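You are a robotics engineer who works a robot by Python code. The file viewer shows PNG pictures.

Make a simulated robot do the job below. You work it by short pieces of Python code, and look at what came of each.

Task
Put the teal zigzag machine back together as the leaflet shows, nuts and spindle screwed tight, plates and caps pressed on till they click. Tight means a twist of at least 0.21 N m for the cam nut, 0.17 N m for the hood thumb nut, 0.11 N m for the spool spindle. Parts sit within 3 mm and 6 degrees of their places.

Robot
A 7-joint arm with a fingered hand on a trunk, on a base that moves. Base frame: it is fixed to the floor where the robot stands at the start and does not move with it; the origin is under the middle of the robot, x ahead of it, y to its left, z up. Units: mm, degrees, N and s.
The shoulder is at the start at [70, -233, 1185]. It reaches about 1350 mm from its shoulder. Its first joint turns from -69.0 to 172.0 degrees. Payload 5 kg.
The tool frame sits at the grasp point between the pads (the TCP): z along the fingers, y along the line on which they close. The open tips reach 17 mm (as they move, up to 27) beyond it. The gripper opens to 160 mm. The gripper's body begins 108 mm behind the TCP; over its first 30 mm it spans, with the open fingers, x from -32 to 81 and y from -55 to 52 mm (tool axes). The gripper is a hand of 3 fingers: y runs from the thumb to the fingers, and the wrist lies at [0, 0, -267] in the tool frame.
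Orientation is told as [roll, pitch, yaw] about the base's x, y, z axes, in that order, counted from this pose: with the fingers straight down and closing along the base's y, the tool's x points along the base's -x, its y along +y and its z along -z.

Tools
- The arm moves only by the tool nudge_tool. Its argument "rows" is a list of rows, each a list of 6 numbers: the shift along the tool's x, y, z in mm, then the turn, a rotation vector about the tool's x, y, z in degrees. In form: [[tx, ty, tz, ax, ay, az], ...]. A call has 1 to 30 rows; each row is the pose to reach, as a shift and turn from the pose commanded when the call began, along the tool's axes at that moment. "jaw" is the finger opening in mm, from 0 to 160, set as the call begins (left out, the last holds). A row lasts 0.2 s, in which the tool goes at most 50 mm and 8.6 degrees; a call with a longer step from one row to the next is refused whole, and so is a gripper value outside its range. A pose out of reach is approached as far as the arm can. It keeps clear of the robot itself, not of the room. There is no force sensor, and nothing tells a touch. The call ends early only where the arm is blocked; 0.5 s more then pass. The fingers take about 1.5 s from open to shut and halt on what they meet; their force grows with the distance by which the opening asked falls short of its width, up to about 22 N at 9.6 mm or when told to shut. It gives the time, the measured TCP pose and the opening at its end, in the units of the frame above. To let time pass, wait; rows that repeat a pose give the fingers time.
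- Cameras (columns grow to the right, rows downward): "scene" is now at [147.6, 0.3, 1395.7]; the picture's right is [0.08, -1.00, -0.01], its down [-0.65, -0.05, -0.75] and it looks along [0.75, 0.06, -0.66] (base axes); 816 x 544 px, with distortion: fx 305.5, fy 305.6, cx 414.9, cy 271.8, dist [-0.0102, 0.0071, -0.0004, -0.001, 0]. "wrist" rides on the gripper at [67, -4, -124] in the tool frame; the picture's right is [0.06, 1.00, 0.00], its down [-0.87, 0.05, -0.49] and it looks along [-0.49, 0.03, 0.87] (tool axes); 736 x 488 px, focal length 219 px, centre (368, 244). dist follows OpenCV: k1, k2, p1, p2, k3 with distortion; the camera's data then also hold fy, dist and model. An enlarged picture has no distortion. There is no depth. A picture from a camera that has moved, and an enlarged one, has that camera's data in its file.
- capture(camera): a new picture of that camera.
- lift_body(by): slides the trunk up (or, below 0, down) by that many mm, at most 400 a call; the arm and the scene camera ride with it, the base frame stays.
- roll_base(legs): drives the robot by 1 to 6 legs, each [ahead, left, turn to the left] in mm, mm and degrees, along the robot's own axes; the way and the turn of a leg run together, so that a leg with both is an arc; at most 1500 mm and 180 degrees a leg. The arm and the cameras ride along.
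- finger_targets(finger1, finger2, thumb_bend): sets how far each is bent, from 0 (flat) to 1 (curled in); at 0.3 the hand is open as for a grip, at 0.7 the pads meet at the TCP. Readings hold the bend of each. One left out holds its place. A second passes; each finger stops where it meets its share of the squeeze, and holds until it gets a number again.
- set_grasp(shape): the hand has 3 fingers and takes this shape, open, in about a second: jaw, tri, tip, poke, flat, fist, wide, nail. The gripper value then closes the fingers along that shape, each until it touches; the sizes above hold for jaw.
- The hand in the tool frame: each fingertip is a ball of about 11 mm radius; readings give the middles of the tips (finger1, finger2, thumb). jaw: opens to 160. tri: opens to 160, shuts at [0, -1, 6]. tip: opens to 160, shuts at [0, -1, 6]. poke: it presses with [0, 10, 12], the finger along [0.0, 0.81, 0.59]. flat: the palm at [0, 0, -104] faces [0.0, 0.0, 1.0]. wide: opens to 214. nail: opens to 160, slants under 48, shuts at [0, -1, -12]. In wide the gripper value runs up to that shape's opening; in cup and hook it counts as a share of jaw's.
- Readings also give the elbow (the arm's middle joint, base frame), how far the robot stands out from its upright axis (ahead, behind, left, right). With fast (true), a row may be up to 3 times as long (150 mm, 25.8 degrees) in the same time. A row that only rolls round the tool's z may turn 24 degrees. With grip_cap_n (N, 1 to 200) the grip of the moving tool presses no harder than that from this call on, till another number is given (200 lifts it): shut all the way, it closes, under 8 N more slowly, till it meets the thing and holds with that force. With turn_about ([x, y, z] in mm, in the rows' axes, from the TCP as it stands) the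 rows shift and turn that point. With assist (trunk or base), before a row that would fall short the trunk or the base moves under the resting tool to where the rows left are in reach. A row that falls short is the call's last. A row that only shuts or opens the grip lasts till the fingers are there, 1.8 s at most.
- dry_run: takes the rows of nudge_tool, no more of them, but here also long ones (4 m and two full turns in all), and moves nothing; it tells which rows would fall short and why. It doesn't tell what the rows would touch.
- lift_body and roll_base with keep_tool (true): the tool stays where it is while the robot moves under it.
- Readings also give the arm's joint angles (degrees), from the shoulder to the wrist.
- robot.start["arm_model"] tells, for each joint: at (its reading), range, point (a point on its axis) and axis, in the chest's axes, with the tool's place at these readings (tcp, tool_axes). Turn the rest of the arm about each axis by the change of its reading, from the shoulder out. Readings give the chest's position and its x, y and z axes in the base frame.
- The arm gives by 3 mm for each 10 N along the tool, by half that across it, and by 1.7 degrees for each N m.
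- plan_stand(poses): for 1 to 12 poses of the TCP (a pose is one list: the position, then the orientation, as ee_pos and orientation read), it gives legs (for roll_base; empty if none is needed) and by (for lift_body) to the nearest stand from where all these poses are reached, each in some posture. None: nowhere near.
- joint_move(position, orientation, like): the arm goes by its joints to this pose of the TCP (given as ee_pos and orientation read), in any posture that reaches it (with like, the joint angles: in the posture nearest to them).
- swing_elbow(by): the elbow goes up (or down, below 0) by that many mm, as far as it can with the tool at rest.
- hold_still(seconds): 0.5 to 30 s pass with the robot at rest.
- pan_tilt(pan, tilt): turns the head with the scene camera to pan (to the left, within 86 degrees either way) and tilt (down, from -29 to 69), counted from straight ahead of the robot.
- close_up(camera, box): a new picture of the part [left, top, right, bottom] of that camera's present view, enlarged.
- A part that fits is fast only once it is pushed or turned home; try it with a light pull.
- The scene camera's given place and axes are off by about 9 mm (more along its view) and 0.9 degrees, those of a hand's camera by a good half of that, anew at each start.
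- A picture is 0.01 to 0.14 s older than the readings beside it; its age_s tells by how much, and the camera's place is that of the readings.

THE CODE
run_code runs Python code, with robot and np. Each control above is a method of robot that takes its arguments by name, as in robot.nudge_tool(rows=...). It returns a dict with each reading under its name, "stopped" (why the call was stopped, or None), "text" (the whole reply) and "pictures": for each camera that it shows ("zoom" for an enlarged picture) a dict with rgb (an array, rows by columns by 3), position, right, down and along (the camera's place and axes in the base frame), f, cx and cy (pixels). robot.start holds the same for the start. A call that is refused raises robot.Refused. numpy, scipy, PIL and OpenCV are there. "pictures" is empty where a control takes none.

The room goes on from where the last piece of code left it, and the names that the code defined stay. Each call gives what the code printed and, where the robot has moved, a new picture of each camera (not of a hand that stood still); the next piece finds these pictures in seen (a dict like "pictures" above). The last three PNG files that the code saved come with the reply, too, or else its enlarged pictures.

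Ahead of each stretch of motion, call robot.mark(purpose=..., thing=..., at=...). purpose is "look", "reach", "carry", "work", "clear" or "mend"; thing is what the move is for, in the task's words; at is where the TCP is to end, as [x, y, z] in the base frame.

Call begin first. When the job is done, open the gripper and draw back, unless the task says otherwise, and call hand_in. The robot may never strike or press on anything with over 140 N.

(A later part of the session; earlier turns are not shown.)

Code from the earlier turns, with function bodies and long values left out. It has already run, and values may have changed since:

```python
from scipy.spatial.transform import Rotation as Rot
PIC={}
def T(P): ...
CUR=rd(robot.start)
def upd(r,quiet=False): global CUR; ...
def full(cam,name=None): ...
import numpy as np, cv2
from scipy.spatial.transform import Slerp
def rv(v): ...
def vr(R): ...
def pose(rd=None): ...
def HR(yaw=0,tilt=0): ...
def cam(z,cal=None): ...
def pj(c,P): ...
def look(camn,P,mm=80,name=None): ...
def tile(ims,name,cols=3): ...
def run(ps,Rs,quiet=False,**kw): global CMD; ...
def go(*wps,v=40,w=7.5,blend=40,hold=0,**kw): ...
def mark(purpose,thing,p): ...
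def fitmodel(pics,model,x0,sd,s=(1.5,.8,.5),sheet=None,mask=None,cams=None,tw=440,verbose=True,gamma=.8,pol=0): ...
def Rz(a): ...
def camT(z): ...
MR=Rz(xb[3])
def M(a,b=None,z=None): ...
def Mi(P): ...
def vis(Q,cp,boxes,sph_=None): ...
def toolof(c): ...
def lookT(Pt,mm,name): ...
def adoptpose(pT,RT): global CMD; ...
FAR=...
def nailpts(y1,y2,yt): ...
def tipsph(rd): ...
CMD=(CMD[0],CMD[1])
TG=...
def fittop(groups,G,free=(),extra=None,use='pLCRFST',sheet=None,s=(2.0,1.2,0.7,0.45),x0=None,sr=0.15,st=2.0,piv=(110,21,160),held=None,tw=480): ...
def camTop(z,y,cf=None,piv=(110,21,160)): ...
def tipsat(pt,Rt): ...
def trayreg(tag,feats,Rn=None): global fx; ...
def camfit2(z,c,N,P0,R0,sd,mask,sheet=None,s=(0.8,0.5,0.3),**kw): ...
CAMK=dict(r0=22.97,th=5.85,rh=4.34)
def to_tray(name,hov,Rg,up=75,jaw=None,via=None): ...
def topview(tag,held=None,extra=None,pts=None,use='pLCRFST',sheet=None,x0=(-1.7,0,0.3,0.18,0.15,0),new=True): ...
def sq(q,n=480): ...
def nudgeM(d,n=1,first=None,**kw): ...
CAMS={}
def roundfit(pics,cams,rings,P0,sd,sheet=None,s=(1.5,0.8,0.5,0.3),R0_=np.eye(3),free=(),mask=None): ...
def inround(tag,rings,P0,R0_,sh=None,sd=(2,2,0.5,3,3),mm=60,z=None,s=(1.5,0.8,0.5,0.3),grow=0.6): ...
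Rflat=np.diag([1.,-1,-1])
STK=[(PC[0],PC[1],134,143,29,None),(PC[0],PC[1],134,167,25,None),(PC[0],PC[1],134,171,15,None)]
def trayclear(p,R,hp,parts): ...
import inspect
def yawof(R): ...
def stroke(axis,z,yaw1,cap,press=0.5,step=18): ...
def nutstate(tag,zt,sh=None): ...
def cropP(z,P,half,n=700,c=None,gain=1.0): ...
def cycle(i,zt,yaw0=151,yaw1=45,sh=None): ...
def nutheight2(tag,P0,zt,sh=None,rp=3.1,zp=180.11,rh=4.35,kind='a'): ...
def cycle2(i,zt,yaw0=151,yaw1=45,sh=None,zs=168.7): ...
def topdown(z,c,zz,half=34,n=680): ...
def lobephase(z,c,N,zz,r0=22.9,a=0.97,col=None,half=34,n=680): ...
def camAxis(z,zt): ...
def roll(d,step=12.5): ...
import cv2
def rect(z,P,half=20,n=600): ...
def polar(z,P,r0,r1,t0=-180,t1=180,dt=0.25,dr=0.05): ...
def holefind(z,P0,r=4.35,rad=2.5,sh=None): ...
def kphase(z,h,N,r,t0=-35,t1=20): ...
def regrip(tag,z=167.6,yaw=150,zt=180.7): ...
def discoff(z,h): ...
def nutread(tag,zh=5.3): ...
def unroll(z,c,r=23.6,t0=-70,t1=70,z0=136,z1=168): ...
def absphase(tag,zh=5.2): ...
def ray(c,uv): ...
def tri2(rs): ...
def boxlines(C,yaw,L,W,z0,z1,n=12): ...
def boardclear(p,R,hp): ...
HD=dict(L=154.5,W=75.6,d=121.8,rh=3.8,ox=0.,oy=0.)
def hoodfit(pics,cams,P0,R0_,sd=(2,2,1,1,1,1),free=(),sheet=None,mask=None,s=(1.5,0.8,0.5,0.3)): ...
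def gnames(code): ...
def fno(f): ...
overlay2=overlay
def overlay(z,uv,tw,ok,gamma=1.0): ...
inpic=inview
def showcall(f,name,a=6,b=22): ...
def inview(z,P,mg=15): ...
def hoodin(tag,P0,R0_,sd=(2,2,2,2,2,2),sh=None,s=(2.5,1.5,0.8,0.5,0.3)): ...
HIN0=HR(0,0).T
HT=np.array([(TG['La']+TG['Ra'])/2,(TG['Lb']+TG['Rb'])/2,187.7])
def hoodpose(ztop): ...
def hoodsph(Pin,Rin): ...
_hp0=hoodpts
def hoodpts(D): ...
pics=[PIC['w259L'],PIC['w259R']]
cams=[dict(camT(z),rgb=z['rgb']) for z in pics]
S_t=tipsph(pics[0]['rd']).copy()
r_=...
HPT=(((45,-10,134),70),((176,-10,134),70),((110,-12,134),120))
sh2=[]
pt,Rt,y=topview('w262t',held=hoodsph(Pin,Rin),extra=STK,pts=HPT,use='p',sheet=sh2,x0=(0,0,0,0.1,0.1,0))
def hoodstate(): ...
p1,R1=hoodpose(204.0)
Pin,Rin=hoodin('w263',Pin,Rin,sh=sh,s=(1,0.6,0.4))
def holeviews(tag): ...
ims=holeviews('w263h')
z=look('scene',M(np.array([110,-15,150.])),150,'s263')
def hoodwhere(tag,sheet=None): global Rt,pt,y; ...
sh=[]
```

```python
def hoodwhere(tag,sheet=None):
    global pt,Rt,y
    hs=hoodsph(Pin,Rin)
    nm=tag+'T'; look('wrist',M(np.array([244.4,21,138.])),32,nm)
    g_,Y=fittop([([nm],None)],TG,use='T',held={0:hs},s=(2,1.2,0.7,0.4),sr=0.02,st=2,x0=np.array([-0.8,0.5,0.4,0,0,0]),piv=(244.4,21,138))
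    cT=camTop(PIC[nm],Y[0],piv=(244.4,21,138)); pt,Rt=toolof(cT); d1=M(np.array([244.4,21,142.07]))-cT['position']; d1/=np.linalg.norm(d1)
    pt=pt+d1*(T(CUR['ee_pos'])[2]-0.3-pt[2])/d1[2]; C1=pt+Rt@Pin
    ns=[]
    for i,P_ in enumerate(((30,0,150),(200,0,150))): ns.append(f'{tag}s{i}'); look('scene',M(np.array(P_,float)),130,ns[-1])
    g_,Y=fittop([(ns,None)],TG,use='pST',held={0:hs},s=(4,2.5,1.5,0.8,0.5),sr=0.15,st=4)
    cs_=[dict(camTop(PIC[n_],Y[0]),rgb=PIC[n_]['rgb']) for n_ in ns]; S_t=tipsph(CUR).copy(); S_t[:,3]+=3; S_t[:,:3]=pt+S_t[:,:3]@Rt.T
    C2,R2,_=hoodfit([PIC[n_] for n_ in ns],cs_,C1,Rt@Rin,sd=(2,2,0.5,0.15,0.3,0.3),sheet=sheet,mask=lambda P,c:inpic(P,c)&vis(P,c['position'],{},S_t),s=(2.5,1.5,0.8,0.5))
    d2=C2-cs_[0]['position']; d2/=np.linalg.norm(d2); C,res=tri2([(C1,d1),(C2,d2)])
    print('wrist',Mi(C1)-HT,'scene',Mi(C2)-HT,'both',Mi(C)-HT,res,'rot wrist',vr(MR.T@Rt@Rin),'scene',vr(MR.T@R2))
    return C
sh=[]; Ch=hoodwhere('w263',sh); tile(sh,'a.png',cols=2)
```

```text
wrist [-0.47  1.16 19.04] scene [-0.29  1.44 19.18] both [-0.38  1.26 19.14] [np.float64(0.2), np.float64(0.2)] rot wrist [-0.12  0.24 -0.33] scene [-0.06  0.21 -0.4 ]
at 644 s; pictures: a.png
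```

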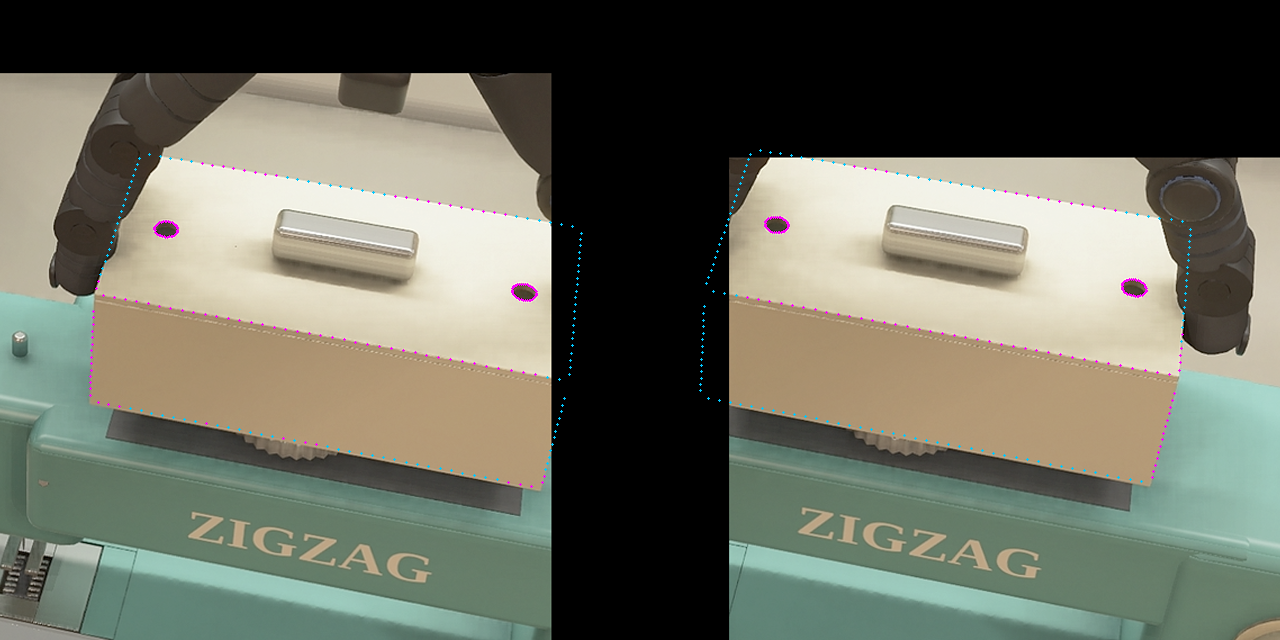

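```python
p0,R0_=CMD; R1=Rz(0.3)@R0_; d_=MR@np.array([0.3,-1.05,0])
run([p0+d_+[0,0,-1.5],p0+d_+[0,0,-3.5],p0+d_+[0,0,-5.8]],[R1]*3)
Pin,Rin=hoodin('w264',Pin,Rin,s=(1,0.6,0.4)); ims=holeviews('w264h'); tile(ims,'a.png',cols=2)
Ch=hoodwhere('w264')
```

```text
t 644.9 stop None T [  82.46  483.48 1019.6 ] ori [-0.3, -1.2, 32.8] w 157.1 tips [[15.6, 87.1, 8.2], [-14.6, 87.3, 6.9], [0.0, -87.9, 6.1]] q [119.0, 25.1, -115.9, 117.0, -67.5, 16.2, 98.0] elb [ 483.18  421.64 1526.6 ]
  err [-1.14  1.23  2.45] [ 0.13 -0.14  0.01]
hood in hand [-0.54  0.12 -2.25] rot [-0.22  1.13 -0.13]
shift per mm of depth [ 0.5  -0.64]
shift per mm of depth [-0.55 -0.64]
wrist [-0.15  0.4  13.91] scene [ 0.    0.67 13.95] both [-0.06  0.49 13.96] [np.float64(0.1), np.float64(0.1)] rot wrist [-0.03 -0.04  0.25] scene [-0.03 -0.05  0.19]
at 645 s; pictures: scene, wrist, a.png
```

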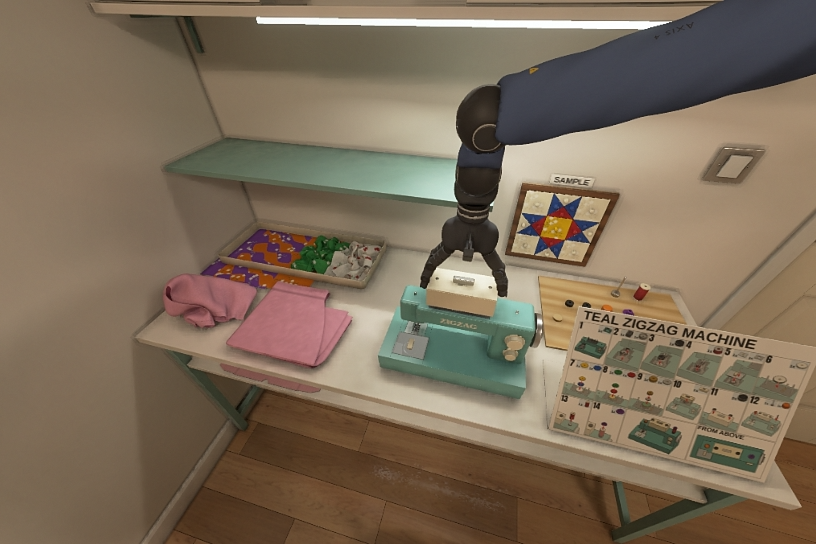

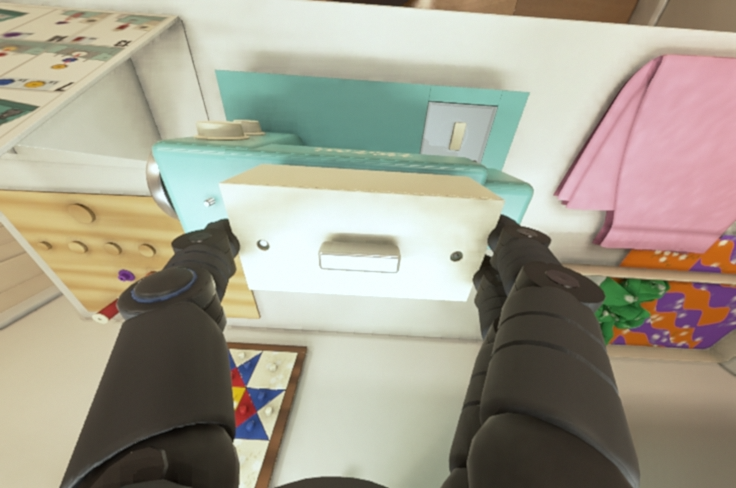

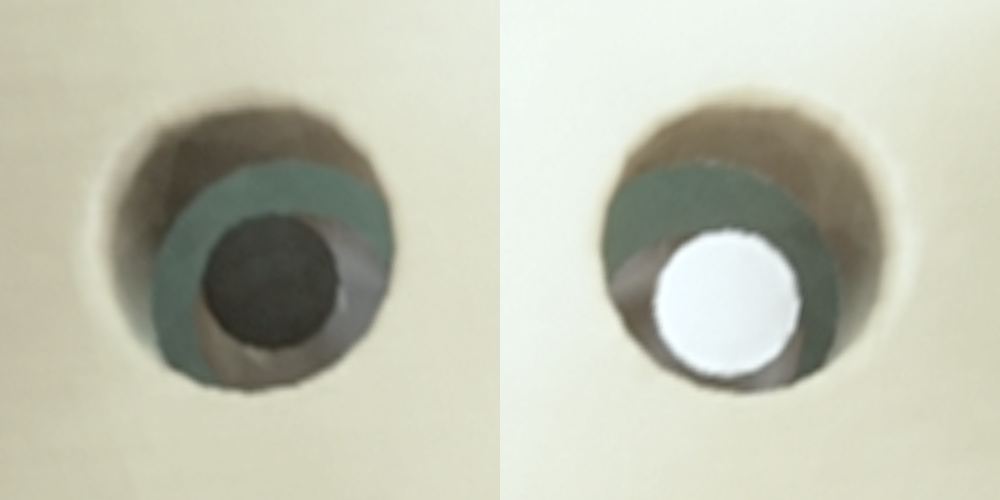

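```python
r=nudgeM([0,-0.3,-14.0],5)
Pin,Rin=hoodin('w265',Pin,Rin,s=(1.5,1,0.6,0.4)); ims=holeviews('w265h'); tile(ims,'a.png',cols=2)
z=look('scene',M(np.array([110,-15,150.])),150,'s265'); tile([z['rgb']],'d.png',cols=1)
```

```text
t 646.0 stop None T [  83.14  482.48 1007.5 ] ori [-0.3, -1.1, 32.8] w 157.1 tips [[15.6, 87.1, 8.2], [-14.6, 87.3, 6.9], [0.0, -87.9, 6.1]] q [118.3, 24.9, -116.7, 117.1, -66.8, 15.2, 98.2] elb [ 480.06  423.44 1519.1 ]
  err [-0.47  0.53  4.35] [ 0.03 -0.14  0.01]
hood in hand [-0.46  0.32 -2.84] rot [-0.17  1.11 -0.07]
shift per mm of depth [ 0.5  -0.64]
shift per mm of depth [-0.55 -0.64]
at 646 s; pictures: scene, wrist, a.png, d.png
```

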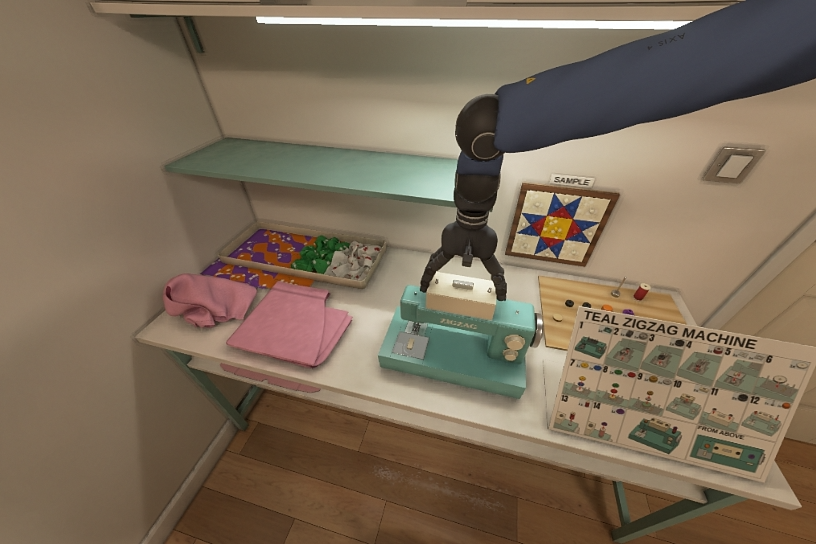

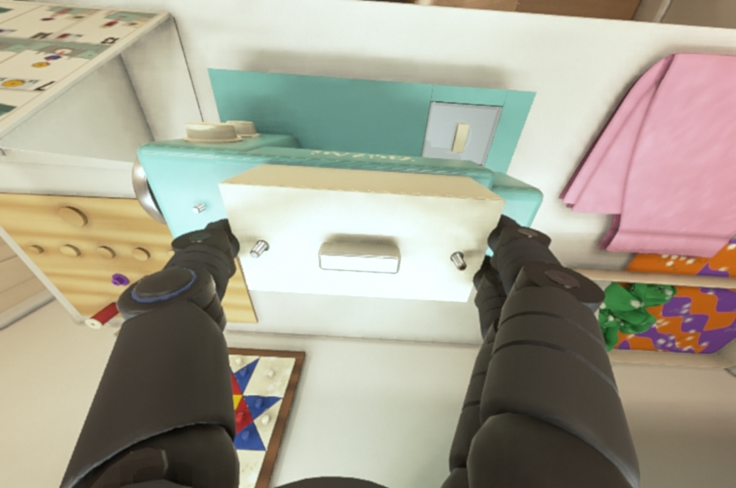

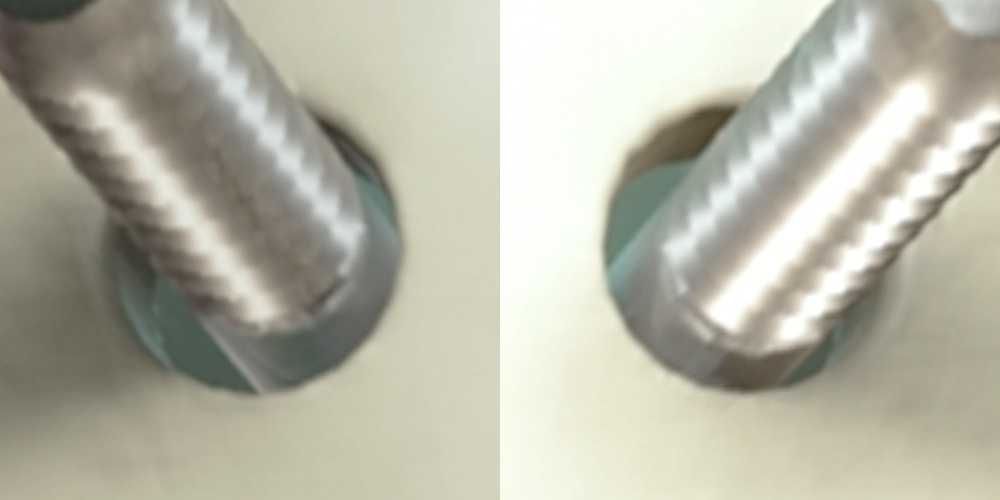

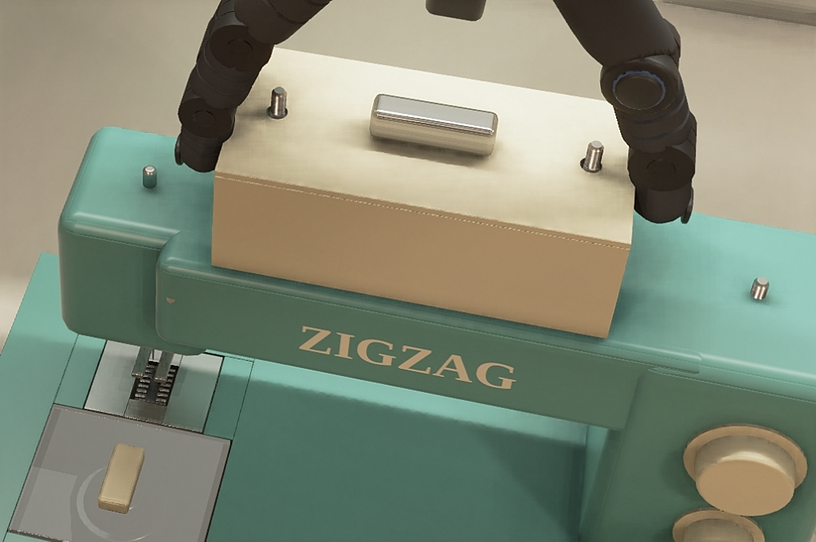

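```python
p0,R0_=CMD
mark('clear','hood',p0+[0,0,60])
run([p0+[0,0,1.5],p0+[0,0,1.5],p0+[0,0,14],p0+[0,0,40]],[R0_]*4,jaw=178)
HD['H']=53.3
PTS2=(((49.8,21,193),40),((171.5,21,193),40),((-2.15,21,138),40),((244.4,21,138),40))
def hoodspheres(C,R):
    return hoodsph(C,R)
sh=[]; z=look('wrist',M(np.array([110,21,170.])),330,'w266v'); tile([z['rgb']],'d.png',cols=1)
```

```text
t 647.4 stop None T [  83.1   482.03 1045.7 ] ori [0.0, -1.2, 32.8] w 176.0 tips [[14.4, 98.9, 1.9], [-15.6, 99.1, 1.5], [0.4, -100.6, -0.4]] q [121.4, 25.4, -115.4, 117.1, -67.8, 18.6, 97.9] elb [ 483.41  413.63 1543.5 ]
  err [-0.51  0.09  2.55] [0.13 0.16 0.01]
(G, cp, use='pLCRFST', n=24)
at 647 s; pictures: scene, wrist, d.png
```

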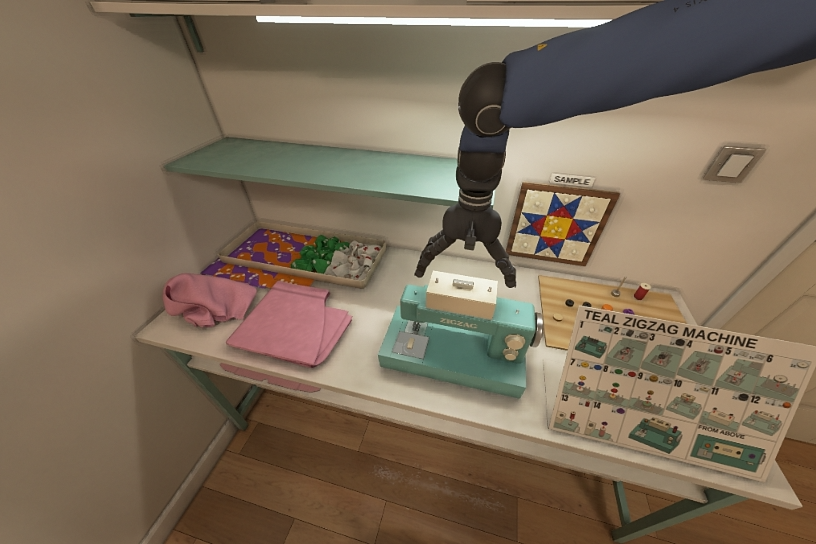

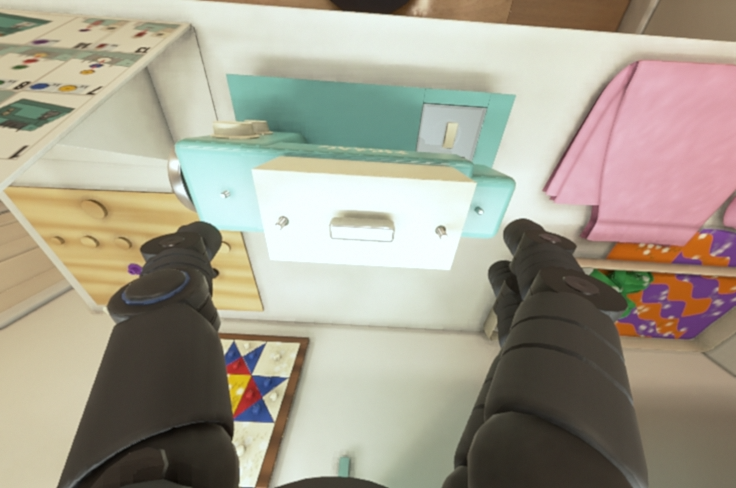

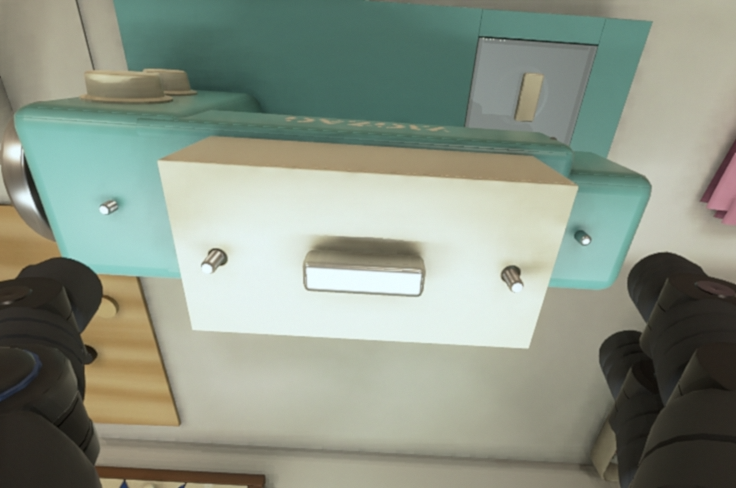

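```python
HOOD=dict(a=HT[0],b=HT[1]+0.3,z=187.8,yaw=0.0)
ONTOP=[]   # parts on the machine that hide things: (a,b,z0,z1,r)
def hidden_by_top(P,cp):
    t=np.linspace(0.004,0.6,90)[:,None,None]; Q=P[None]+(cp-P)[None]*t
    hid=((np.abs(Q[...,0]-HOOD['a'])<HD['L']/2-0.3)&(np.abs(Q[...,1]-HOOD['b'])<HD['W']/2-0.3)&(Q[...,2]<HOOD['z']-0.5)).any(0)
    hid|=((np.abs(Q[...,0]-HOOD['a'])<25)&(np.abs(Q[...,1]-HOOD['b'])<8.5)&(Q[...,2]<HOOD['z']+15)).any(0)
    for a,b,z0,z1,r in ONTOP: hid|=((np.hypot(Q[...,0]-a,Q[...,1]-b)<r+1)&(Q[...,2]>z0)&(Q[...,2]<z1+0.5)).any(0)
    return hid
def top2pts(x,use):
    P=[];Tn=[]; t=np.linspace(0,2*np.pi,24,endpoint=False)
    for k in use:
        if k=='h':
            Q,Tq=_hp0(HD); Q,Tq=Q[:124],Tq[:124]; R=Rz(HOOD['yaw']+x[3]); P.append(Q@R.T+[HOOD['a']+x[0],HOOD['b']+x[1],HOOD['z']+x[2]]); Tn.append(Tq@R.T)
        else:
            r=1.95+x[4+'LRST'.index(k)]; P.append(np.c_[TG[k+'a']+r*np.cos(t),TG[k+'b']+r*np.sin(t),0*t+TG[k+'z']]); Tn.append(np.c_[-np.sin(t),np.cos(t),0*t])
    return np.vstack(P),np.vstack(Tn)
ZP={'L':((49.8,21,195),45),'R':((171.5,21,195),45),'S':((-2.15,21,140),40),'T':((244.4,21,140),40),'hl':((60,21,188),120),'hr':((161,21,188),120)}
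def reg2(tag,use='hLRST',held=None,sheet=None,x0=None,sdh=(0.25,0.25,0.1,0.15),sr=0.12,piv=(110,21,190),cam_='wrist',new=True):
    pics=[];cams=[];piv=np.array(piv,float); z0=full(cam_,tag) if False else None
    for k,(Pz,mm) in ZP.items():
        if k[0] not in use: continue
        try: z=look(cam_,M(np.array(Pz,float)),mm,tag+k) if new else PIC[tag+k]
        except Exception as e: continue
        c=dict(cam(z)); cp=Mi(c['position']); P,_=top2pts(np.zeros(8),use); ok=~hidden_by_top(P,cp)&inpic(M(P),c,10)
        S=tipsph(z['rd']).copy(); S[:,3]+=2
        if held is not None: S=np.vstack([S,held])
        p_,R_=pose(z['rd']); S[:,:3]=p_+S[:,:3]@R_.T; ok&=vis(M(P),c['position'],{},S); c['ok']=ok
        if ok.sum()>5: pics.append(z); cams.append(c)
    def model(x,c):
        P,Tn=top2pts(x[6:],use); Rr=rv(x[3:6]); return [np.array([M(piv+(P[c['ok']]-piv)@Rr.T+x[:3]),Tn[c['ok']]@Rr.T@MR.T])]
    x=np.zeros(14); x[:6]=(-1.2,0,0.4,0.1,0.1,0) if x0 is None else x0
    x=fitmodel(pics,model,x,np.r_[[3]*3,[0.03]*3,[0.01]*4,[0.01]*4],s=(4,3,2,1.2),cams=cams,verbose=False)
    x=fitmodel(pics,model,x,np.r_[[3]*3,[sr]*3,sdh,[0.15]*4],s=(1.2,0.8,0.45),cams=cams,sheet=sheet,tw=480,verbose=False)
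    c=camTop(pics[0],x[:6],piv=piv); pt_,Rt_=toolof(c); print('reg',x[:6],'hood',x[6:10],'tool',Mi(pt_),'yaw',round(yawof(Rt_),2))
    return pt_,Rt_,x
sh=[]; pt,Rt,y=reg2('w266',sheet=sh,sdh=(1,1,1,0.5)); tile([sq(q) for q in sh],'a.png',cols=3)
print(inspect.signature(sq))
```

```text
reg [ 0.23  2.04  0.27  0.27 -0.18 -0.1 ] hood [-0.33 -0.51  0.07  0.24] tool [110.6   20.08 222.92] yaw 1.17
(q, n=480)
at 647 s; pictures: a.png
```

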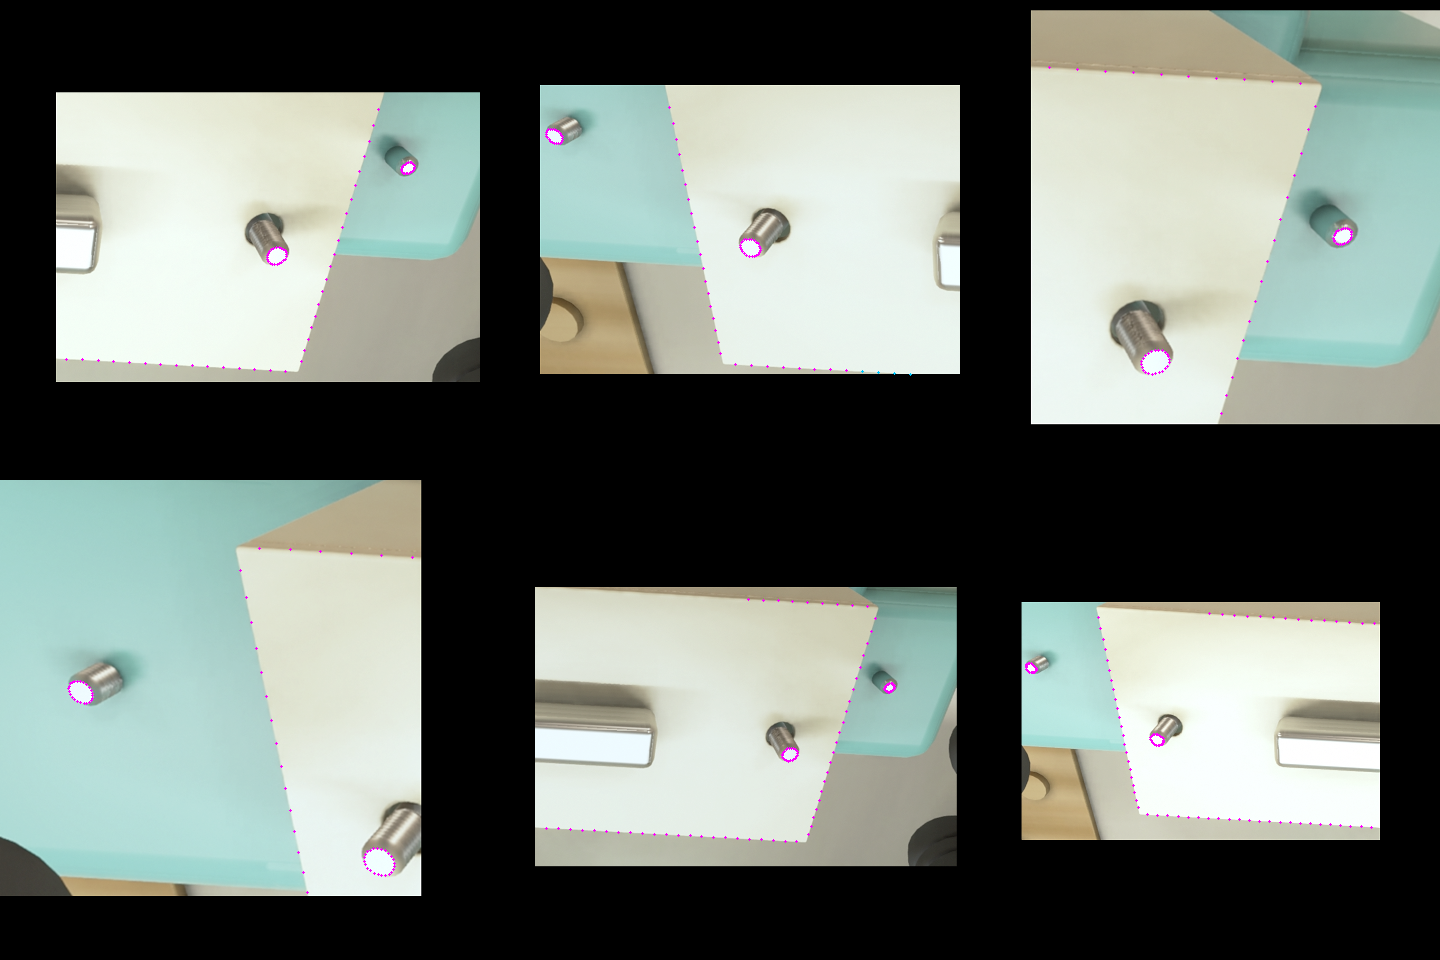

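```python
for k,v in zip(('a','b','z','yaw'),y[6:10]): HOOD[k]+=v
print(HOOD)
TN=[(3.3,0,'a'),(11.7,0.4,'f'),(11.7,9.8,'n'),(3.3,10.2,'h')]
sh=[]; NUTP={}
for nm_,P0 in (('n1',(418.4,747,779)),('n2',(470.3,749.1,779))):
    tags=['w257'+nm_,'w258'+nm_]
    P_,R_,q=roundfit([PIC[t_] for t_ in tags],[CAMS[t_] for t_ in tags],TN,np.array(P0,float),(1,1,0.5,0.05,0.05),sh,(1,0.6,0.4,0.3),free=[([0,3],0,0.3),([1,2],0,0.4),([2,3],1,1.0)])
    print(nm_,P_,q); NUTP[nm_]=P_
tile([sq(q) for q in sh],'a.png',cols=4)
z=look('wrist',M(np.array([110.3,21,195.])),70,'w266hd'); c=camTop(z,y[:6],piv=(110,21,190))
C_=M(np.array([HOOD['a'],HOOD['b'],HOOD['z']]))
tile([overlay2(z,c,np.vstack([boxlines(C_,1.23,48,14,0,14),boxlines(C_,1.23,42,8,14,14)]),2)],'d.png',cols=1)
```

```text
{'a': np.float64(110.33223722608957), 'b': np.float64(20.89410243376812), 'z': np.float64(187.86836514220823), 'yaw': np.float64(0.24159187901739299)}
n1 [418.32 747.03 779.06] [(np.float64(3.36), 0, 'a'), (np.float64(11.97), 0.4, 'f'), (np.float64(11.97), np.float64(9.77), 'n'), (np.float64(3.36), np.float64(10.17), 'h')]
n2 [470.15 749.13 779.49] [(np.float64(3.36), 0, 'a'), (np.float64(12.18), 0.4, 'f'), (np.float64(12.18), np.float64(10.18), 'n'), (np.float64(3.36), np.float64(10.58), 'h')]
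at 647 s; pictures: a.png, d.png
```

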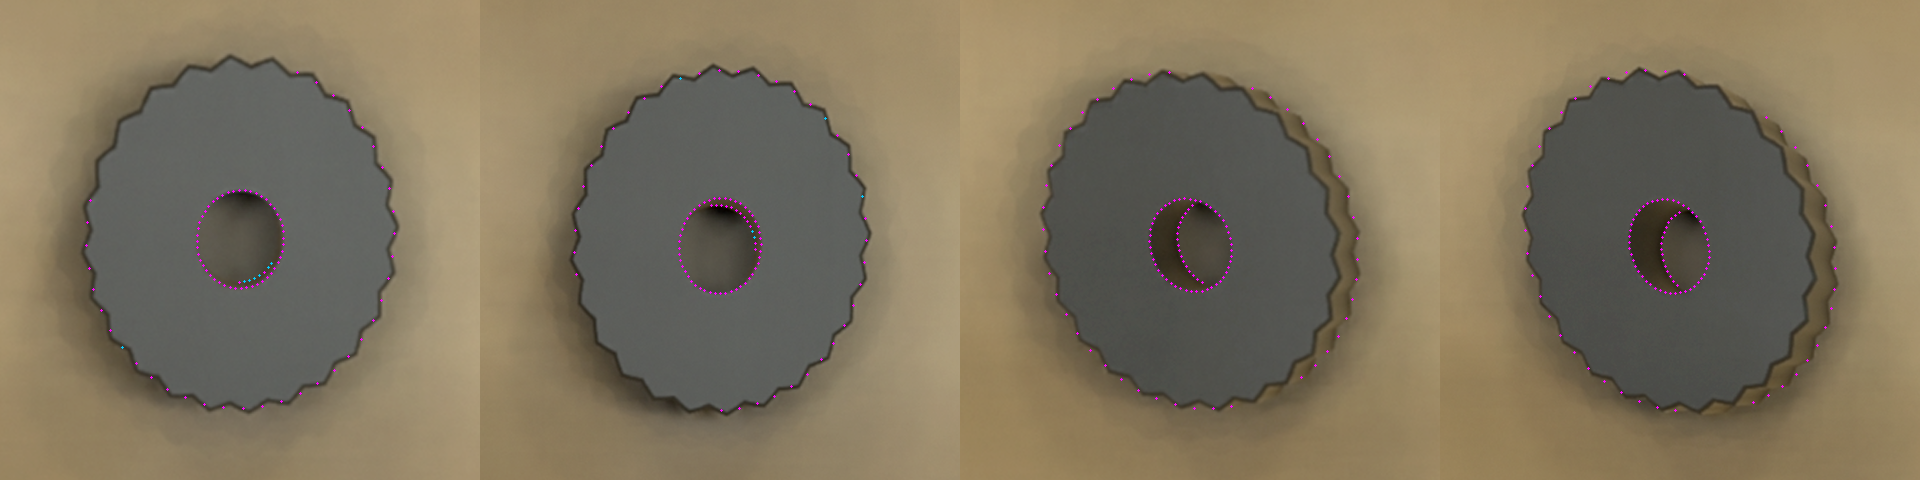

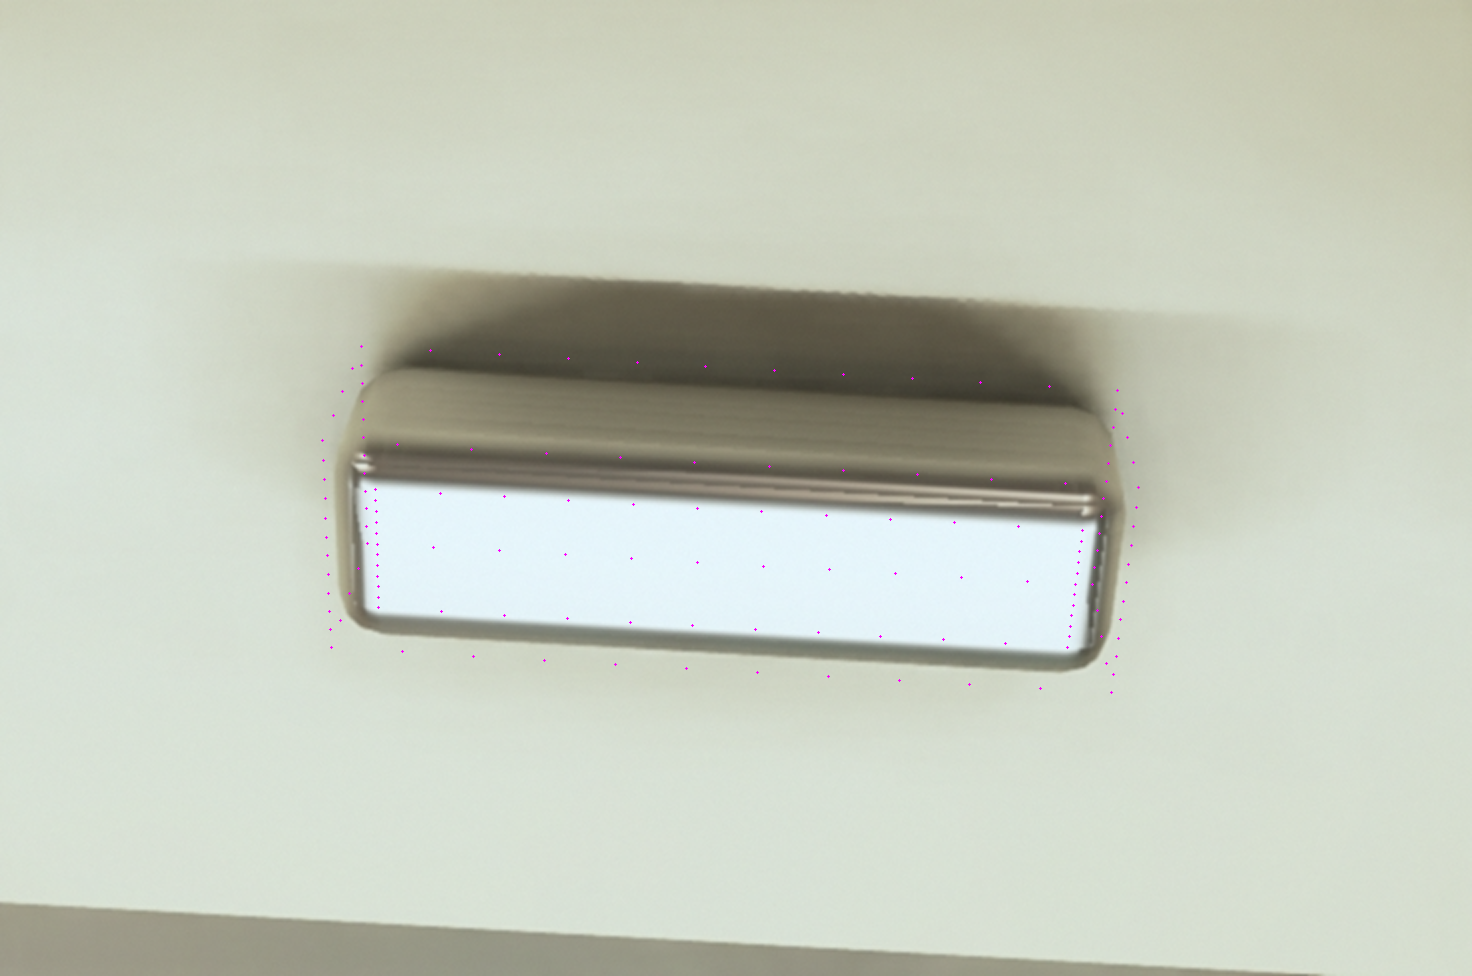

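```python
TN=[(3.36,0,'a'),(11.95,0.4,'f'),(11.95,9.9,'n'),(3.36,10.3,'h')]
PARTS={'n2':('cyl',470.15,749.1,12.3,779.5),'or':('cyl',531,752,15,781),'pu':('cyl',596.3,754.5,16,782),'r1':('cyl',377.3,675.4,13.5,775.3),'r2':('cyl',449,677,13.5,775.3),'r3':('cyl',519,681,13.5,775.3),'r4':('cyl',589,684,13.5,775.3),'r5':('cyl',659,686,13.5,775.3),'sp':('cyl',572,836,12.7,782),'rod':('cyl',572,836,3.2,846),'so':('cyl',642.7,838,14,824)}
for yaw in (92,105,115): print(yaw,[q for q in trayclear(np.r_[NUTP['n1'][:2],768.2],HR(yaw,0),nailpts(28,28,29),PARTS) if q[1]<25])
def hoodclr(p,R,hp):
    P=np.asarray(hp[0]); Q=Mi(p+P[:,:3]@R.T); lab=np.asarray(hp[1]); out=[]
    for nm_,hw,zt,rr in (('handle',(24,7),HOOD['z']+14,2.0),('hood',(77.7,37.7),HOOD['z'],0)):
        d=np.c_[np.abs(Q[:,:2]-[HOOD['a'],HOOD['b']])-(np.array(hw)-rr),Q[:,2]-(zt-rr)]
        s_=np.linalg.norm(np.maximum(d,0),axis=1)+np.minimum(d.max(1),0)-rr-P[:,3]; i=s_.argmin(); out.append((nm_,round(float(s_[i]),1),str(lab[i])))
    return out
PL=np.array([TG['La'],TG['Lb'],199.1]); PR_=np.array([TG['Ra'],TG['Rb'],199.1])
for yaw in (150,140,130,120,50,40,30,20): print(yaw,[hoodclr(M(np.array([PL[0],PL[1],z_])),HR(yaw,0),nailpts(17,17,23))[0] for z_ in (193,187.3)],hoodclr(M(np.array([PL[0],PL[1],187.3])),HR(yaw,0),nailpts(24,24,26))[0])
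adoptpose(pt,Rt)
mark('reach','hood thumb nut',np.r_[NUTP['n1'][:2],768.2])
upd(robot.set_grasp(shape='nail'))
Rg=HR(105,0); hov=np.r_[NUTP['n1'][:2],797.]
p0,R0_=CMD; Rm=Slerp([0,1],Rot.from_matrix([R0_,Rg]))(0.55).as_matrix()
to_tray('hood thumb nut',hov,Rg,jaw=36,via=[(p0+[15,8,22],R0_),(np.array([280,590,1050.]),Rm)])
pt,Rt=trayreg('w267',('nut1','nut2','purple','spool'),Rg)
sh=[]; Pin,Rin=inround('w267n',TN[:3],Rt.T@(NUTP['n1']-pt),Rt.T,sh,sd=(2,2,0.5,0.1,0.1)); print('nut',pt+Rt@Pin-NUTP['n1']); tile(sh,'a.png',cols=1)
```

```text
92 [('n2', 23.2, 'f1tip'), ('r1', 10.6, 'f2d'), ('r2', 2.3, 'f1d')]
105 [('n2', 16.0, 'f1tip'), ('r1', 19.8, 'f2d'), ('r2', 2.6, 'f1d')]
115 [('n2', 10.5, 'f1tip'), ('r2', 5.4, 'f2d')]
150 [('handle', -3.9, 'f1d'), ('handle', -9.4, 'f1d')] ('handle', -10.4, 'f1d')
140 [('handle', -2.5, 'f1d'), ('handle', -6.2, 'f1d')] ('handle', -6.7, 'f1d')
130 [('handle', 0.8, 'f1d'), ('handle', -1.4, 'f1d')] ('handle', -1.3, 'f1d')
120 [('handle', 4.5, 'f1d'), ('handle', 3.2, 'f1d')] ('handle', 3.2, 'f1tip')
50 [('handle', 13.4, 'thd'), ('handle', 12.1, 'thd')] ('handle', 12.1, 'thtip')
40 [('handle', 8.6, 'thd'), ('handle', 6.7, 'thd')] ('handle', 6.8, 'thd')
30 [('handle', 3.8, 'thd'), ('handle', 1.0, 'thd')] ('handle', 0.9, 'thd')
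20 [('handle', -0.5, 'thd'), ('handle', -4.5, 'thd')] ('handle', -4.8, 'thd')
t 648.3 stop None T [  83.11  481.67 1045.8 ] ori [0.0, -1.2, 32.8] w 160.2 tips [[14.3, 91.0, 7.7], [-15.3, 90.5, 6.5], [-0.4, -91.8, 4.8]] q [121.4, 25.4, -115.4, 117.1, -67.9, 18.6, 97.9] elb [ 483.41  413.63 1543.5 ]
every row is in reach
fingertips at the last pose, as now bent (base frame): [[805.0, -41.0, 794.0], [784.0, -21.0, 795.0], [920.0, 102.0, 796.0]]
[(-15.5, 'thm', 'hoodT', 20), (11.5, 'f1tip', 'tray', 20), (22.8, 'thtip', 'postR', 1)]
224.4060941520157 [ 108.   36. -145.   81.  -48.   21.  -50.]
t 652.8 stop None T [419.88 748.35 800.5 ] ori [-0.1, 0.3, 136.5] w 36.2 tips [[15.1, 29.4, -12.2], [-15.3, 28.5, -11.5], [0.8, -29.8, -12.9]] q [100.8, 42.2, -125.8, 80.2, -63.0, 12.0, -56.6] elb [ 630.74  413.4  1343.5 ]
  err [1.56 1.32 3.5 ] [ 0.17 -0.26 -0.1 ]
regT [ 3.16 -0.6  -0.01 -0.01 -0.05  0.01] [('nut1', 0.1), ('nut2', 0.3)]
tool [421.02 748.19 799.95] [ 0.19 -0.24 -0.18]
in hand [-1.97  0.49 19.2 ] tilt [ 0.15 -0.14]
nut [1.   0.25 1.68]
at 653 s; pictures: scene, wrist, a.png
```

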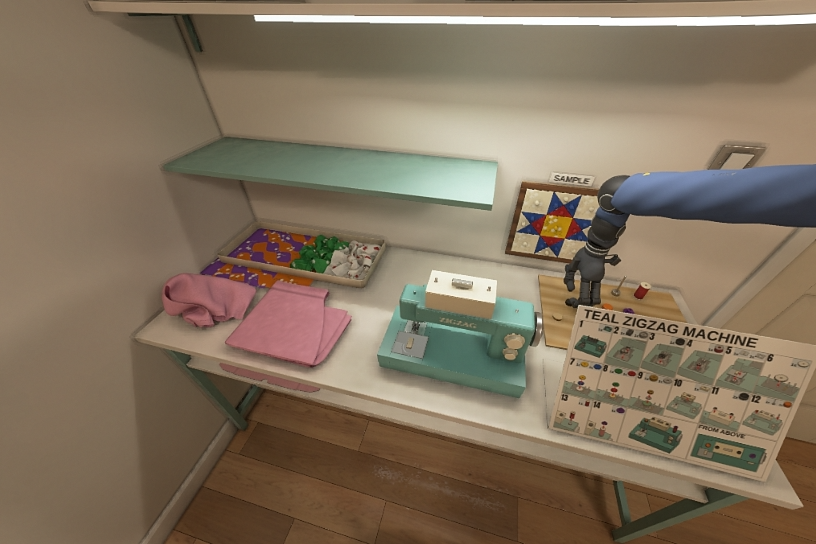

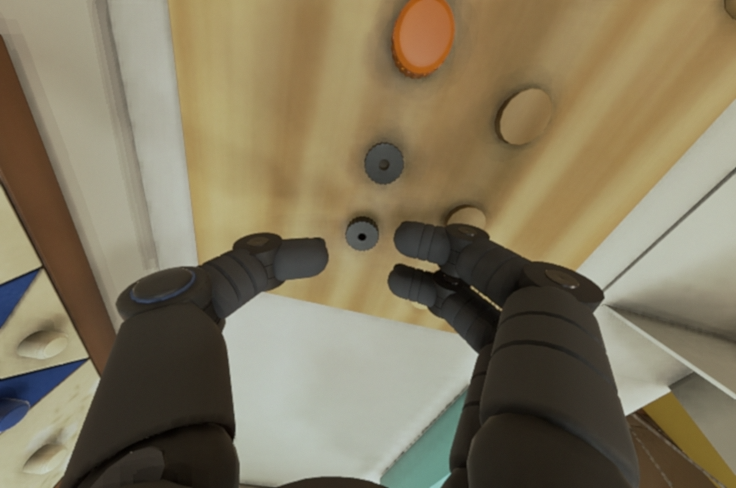

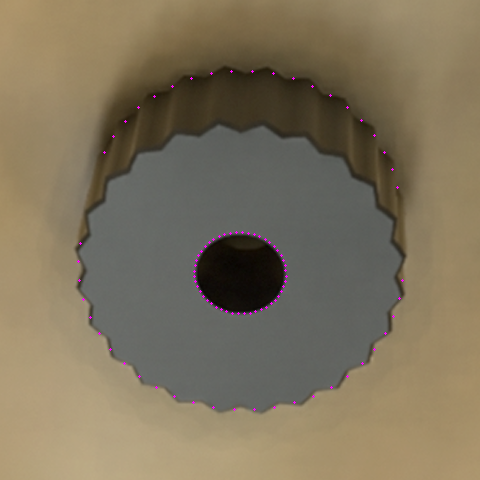

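```python
print(str(FAR)[:1500])
adoptpose(pt,CMD[1]); P=np.r_[NUTP['n1'][:2],768.9]-Rg@np.array([0,0.8,0])
go((P+[0,0,12],Rg),(P,Rg),v=12,blend=4)
pt,Rt=trayreg('w268',('nut1','nut2','purple','spool'),Rg); print(Rt.T@(NUTP['n1']-pt),tipsat(pt,Rt)[:,2]-768.8-[10.6,10.6,12.2])
z=lookT([0,0,-8],110,'w268g'); tile([z['rgb']],'a.png',cols=1)
```

```text
{'postL': ('cyl', (49.7, 21.2), 3, 199), 'postR': ('cyl', (171.4, 21), 3, 199), 'postC': ('cyl', (101.6, 21.2), 4, 180), 'foll': ('cyl', (137.7, 45.4), 6, 168), 'leaf1': ([355, -150, -60], [790, -25, 130], 0), 'leaf2': ([355, -60, 100], [790, 15, 197], 0), 'gus': ([430, -60, -60], [450, 35, 0], 0), 'wheel': ([285, -15, 60], [325, 55, 135], 0), 'shelf': ([-700, 215, 285], [170, 450, 305], 0), 'wall': ([-700, 452, -60], [900, 520, 900], 0), 'tray': ([365, 95, -80], [830, 420, -52.8], 0), 'spool': ('cyl', (np.float64(676.259274494149), np.float64(365.62524959487524)), 15, 2.2828556078676456), 'spindle': ('cyl', (np.float64(605.5745052450246), np.float64(364.79816615903644)), 4, 28.64425842682124), 'hoodT': ([np.float64(377.8993351220759), np.float64(327.7304320836119), np.float64(-53.35574157317876)], [np.float64(533.9311899907166), np.float64(386.0404678086181), np.float64(18.64425842682124)], 0), 'gusR': ([np.float64(689.8874416802166), -150, -60], [np.float64(697.8874416802166), np.float64(35.221429634454395), 150], 0)}
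t 654.3 stop None T [415.74 747.73 770.4 ] ori [-0.1, 0.3, 136.5] w 36.2 tips [[15.1, 29.4, -12.2], [-15.3, 28.5, -11.5], [0.8, -29.8, -12.9]] q [98.3, 41.6, -125.6, 79.1, -61.3, 10.9, -56.5] elb [ 626.33  419.98 1327.  ]
  err [-2.37 -0.08  1.5 ] [ 0.17 -0.26 -0.1 ]
regT [ 2.33  0.56  0.45  0.01 -0.02 -0.  ] [('nut1', 0.1), ('nut2', 0.2)]
tool [416.83 747.52 769.86] [ 0.33 -0.06 -0.2 ]
[ 1.34  0.8  -9.2 ] [2.54 1.77 1.92]
at 654 s; pictures: scene, wrist, a.png
```

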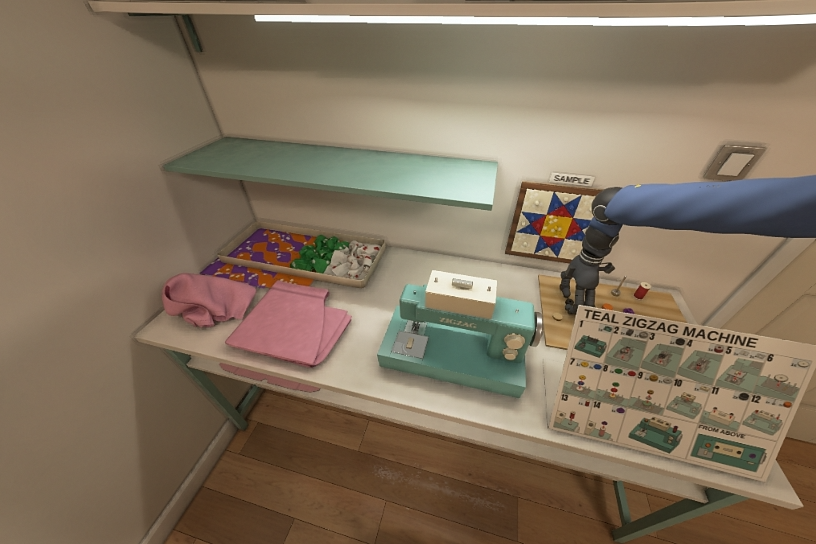

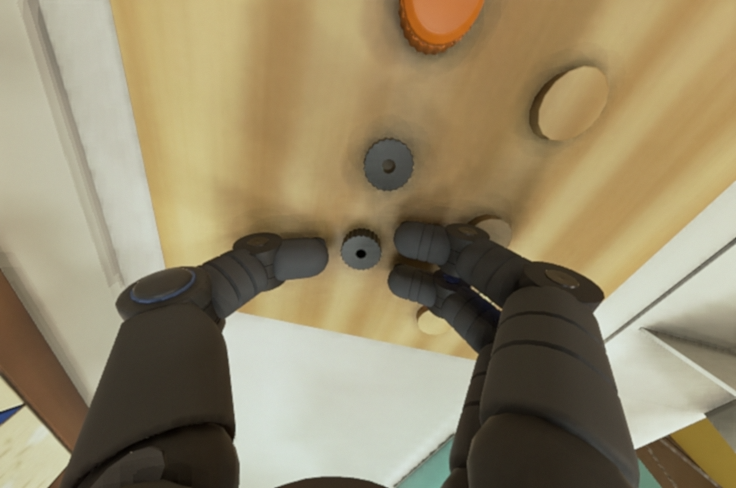

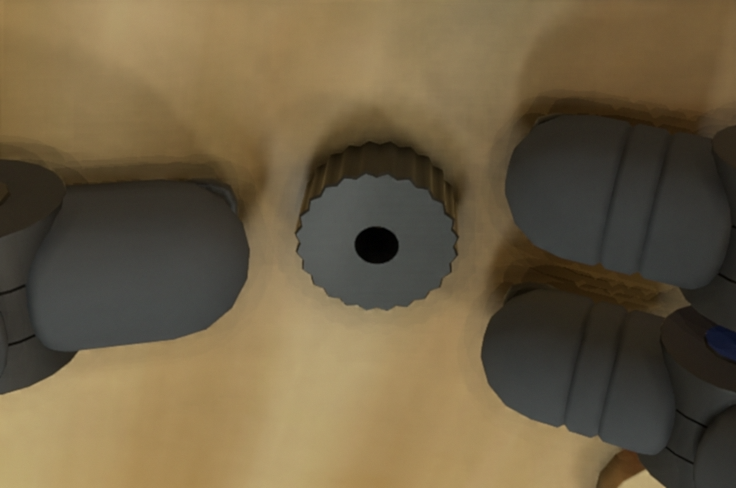

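```python
FAR.pop('hoodT',None); FAR['hood']=([32.6,-16.8,134],[188,58.6,187.9],0); FAR['handle']=([86.3,13.9,187],[134.3,27.9,202],0)
p0,R0_=CMD; P=p0+R0_@np.array([1.1,0,1.4])
run([P],[R0_]); run([P],[R0_],jaw=0,grip_cap_n=6)
mark('carry','hood thumb nut',M(PL+[0,0,-5]))
run([P+[0,0,6],P+[0,0,14],P+[0,0,22]],[R0_]*3)
TK_=dict(r0=11.95,a=0.33,th=10.3,ch=0.4,rh=3.36,n=192)
def tnin(tag,P0,R0_=None,sh=None,sdz=0.5):
    z=lookT(list(P0),45,tag); h=holefind(z,P0,r=3.36,rad=3)
    ph=kphase(z,h,24,12.3)[0]; best=None
    c=camT(z); S=tipsph(z['rd']).copy(); S[:,3]+=0.6; k=dict(CAMK); k.update(TK_)
    # phase of the silhouette: try starts round the circle of one tooth and keep the one that moves least
    res=[]
    for p_ in (0,3.75,7.5,11.25):
        s_=[]; P,R,x=camfit2(z,c,24,h,Rz(p_)@Rflat,(1,1,sdz,2,2,4,0.02,0.02,0.05),lambda P,c:vis(P,c['position'],{},S),s_,(0.5,0.35,0.25),**k)
        res.append((np.degrees(np.arctan2(R[1,0],R[0,0]))%15,P,R,s_[-1]))
    an=np.array([r_[0] for r_ in res]); dd=np.abs((an[:,None]-an[None]+7.5)%15-7.5); i=np.argmin(np.sort(dd,1)[:,1]); _,P,R,im=res[i]
    print('in hand',P,'tilt',np.degrees(np.arcsin(R[:2,2])),'phase',an.round(1),ph)
    if sh is not None: sh.append(im)
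    return P,R
sh=[]; Pin,Rin=tnin('w269g',np.array([0,1,-10.5]),sh=sh); tile(sh,'a.png',cols=1)
```

```text
t 654.7 stop None T [414.9  748.83 768.4 ] ori [-0.1, 0.3, 136.5] w 36.2 tips [[15.1, 29.4, -12.2], [-15.3, 28.5, -11.5], [0.8, -29.8, -12.9]] q [98.2, 41.6, -125.6, 78.8, -61.2, 11.0, -56.7] elb [ 626.38  422.54 1329.4 ]
  err [-4.28  0.74  0.9 ] [ 0.17 -0.26 -0.1 ]
t 656.2 stop None T [414.93 748.69 768.  ] ori [-0.1, 0.3, 136.5] w 13.2 tips [[14.6, 15.5, -12.2], [-15.0, 15.4, -12.0], [0.3, -21.3, -14.1]] q [98.2, 41.6, -125.6, 78.8, -61.2, 11.0, -56.7] elb [ 626.38  422.54 1329.4 ]
  err [-4.25  0.6   0.5 ] [ 0.17 -0.26 -0.1 ]
t 657.3 stop None T [417.99 747.75 790.5 ] ori [-0.2, 0.2, 136.5] w 12.6 tips [[14.9, 15.9, -12.0], [-14.2, 15.8, -12.0], [0.8, -19.8, -12.4]] q [99.8, 42.2, -125.2, 79.8, -62.7, 11.3, -56.6] elb [ 629.91  417.78 1335.6 ]
  err [-1.19 -0.34  1.  ] [ 0.24 -0.14 -0.1 ]
in hand [  1.25   1.48 -12.71] tilt [-1.06  2.09] phase [2.9 7.7 7.9 8.2] 7.8
at 657 s; pictures: scene, wrist, a.png
```

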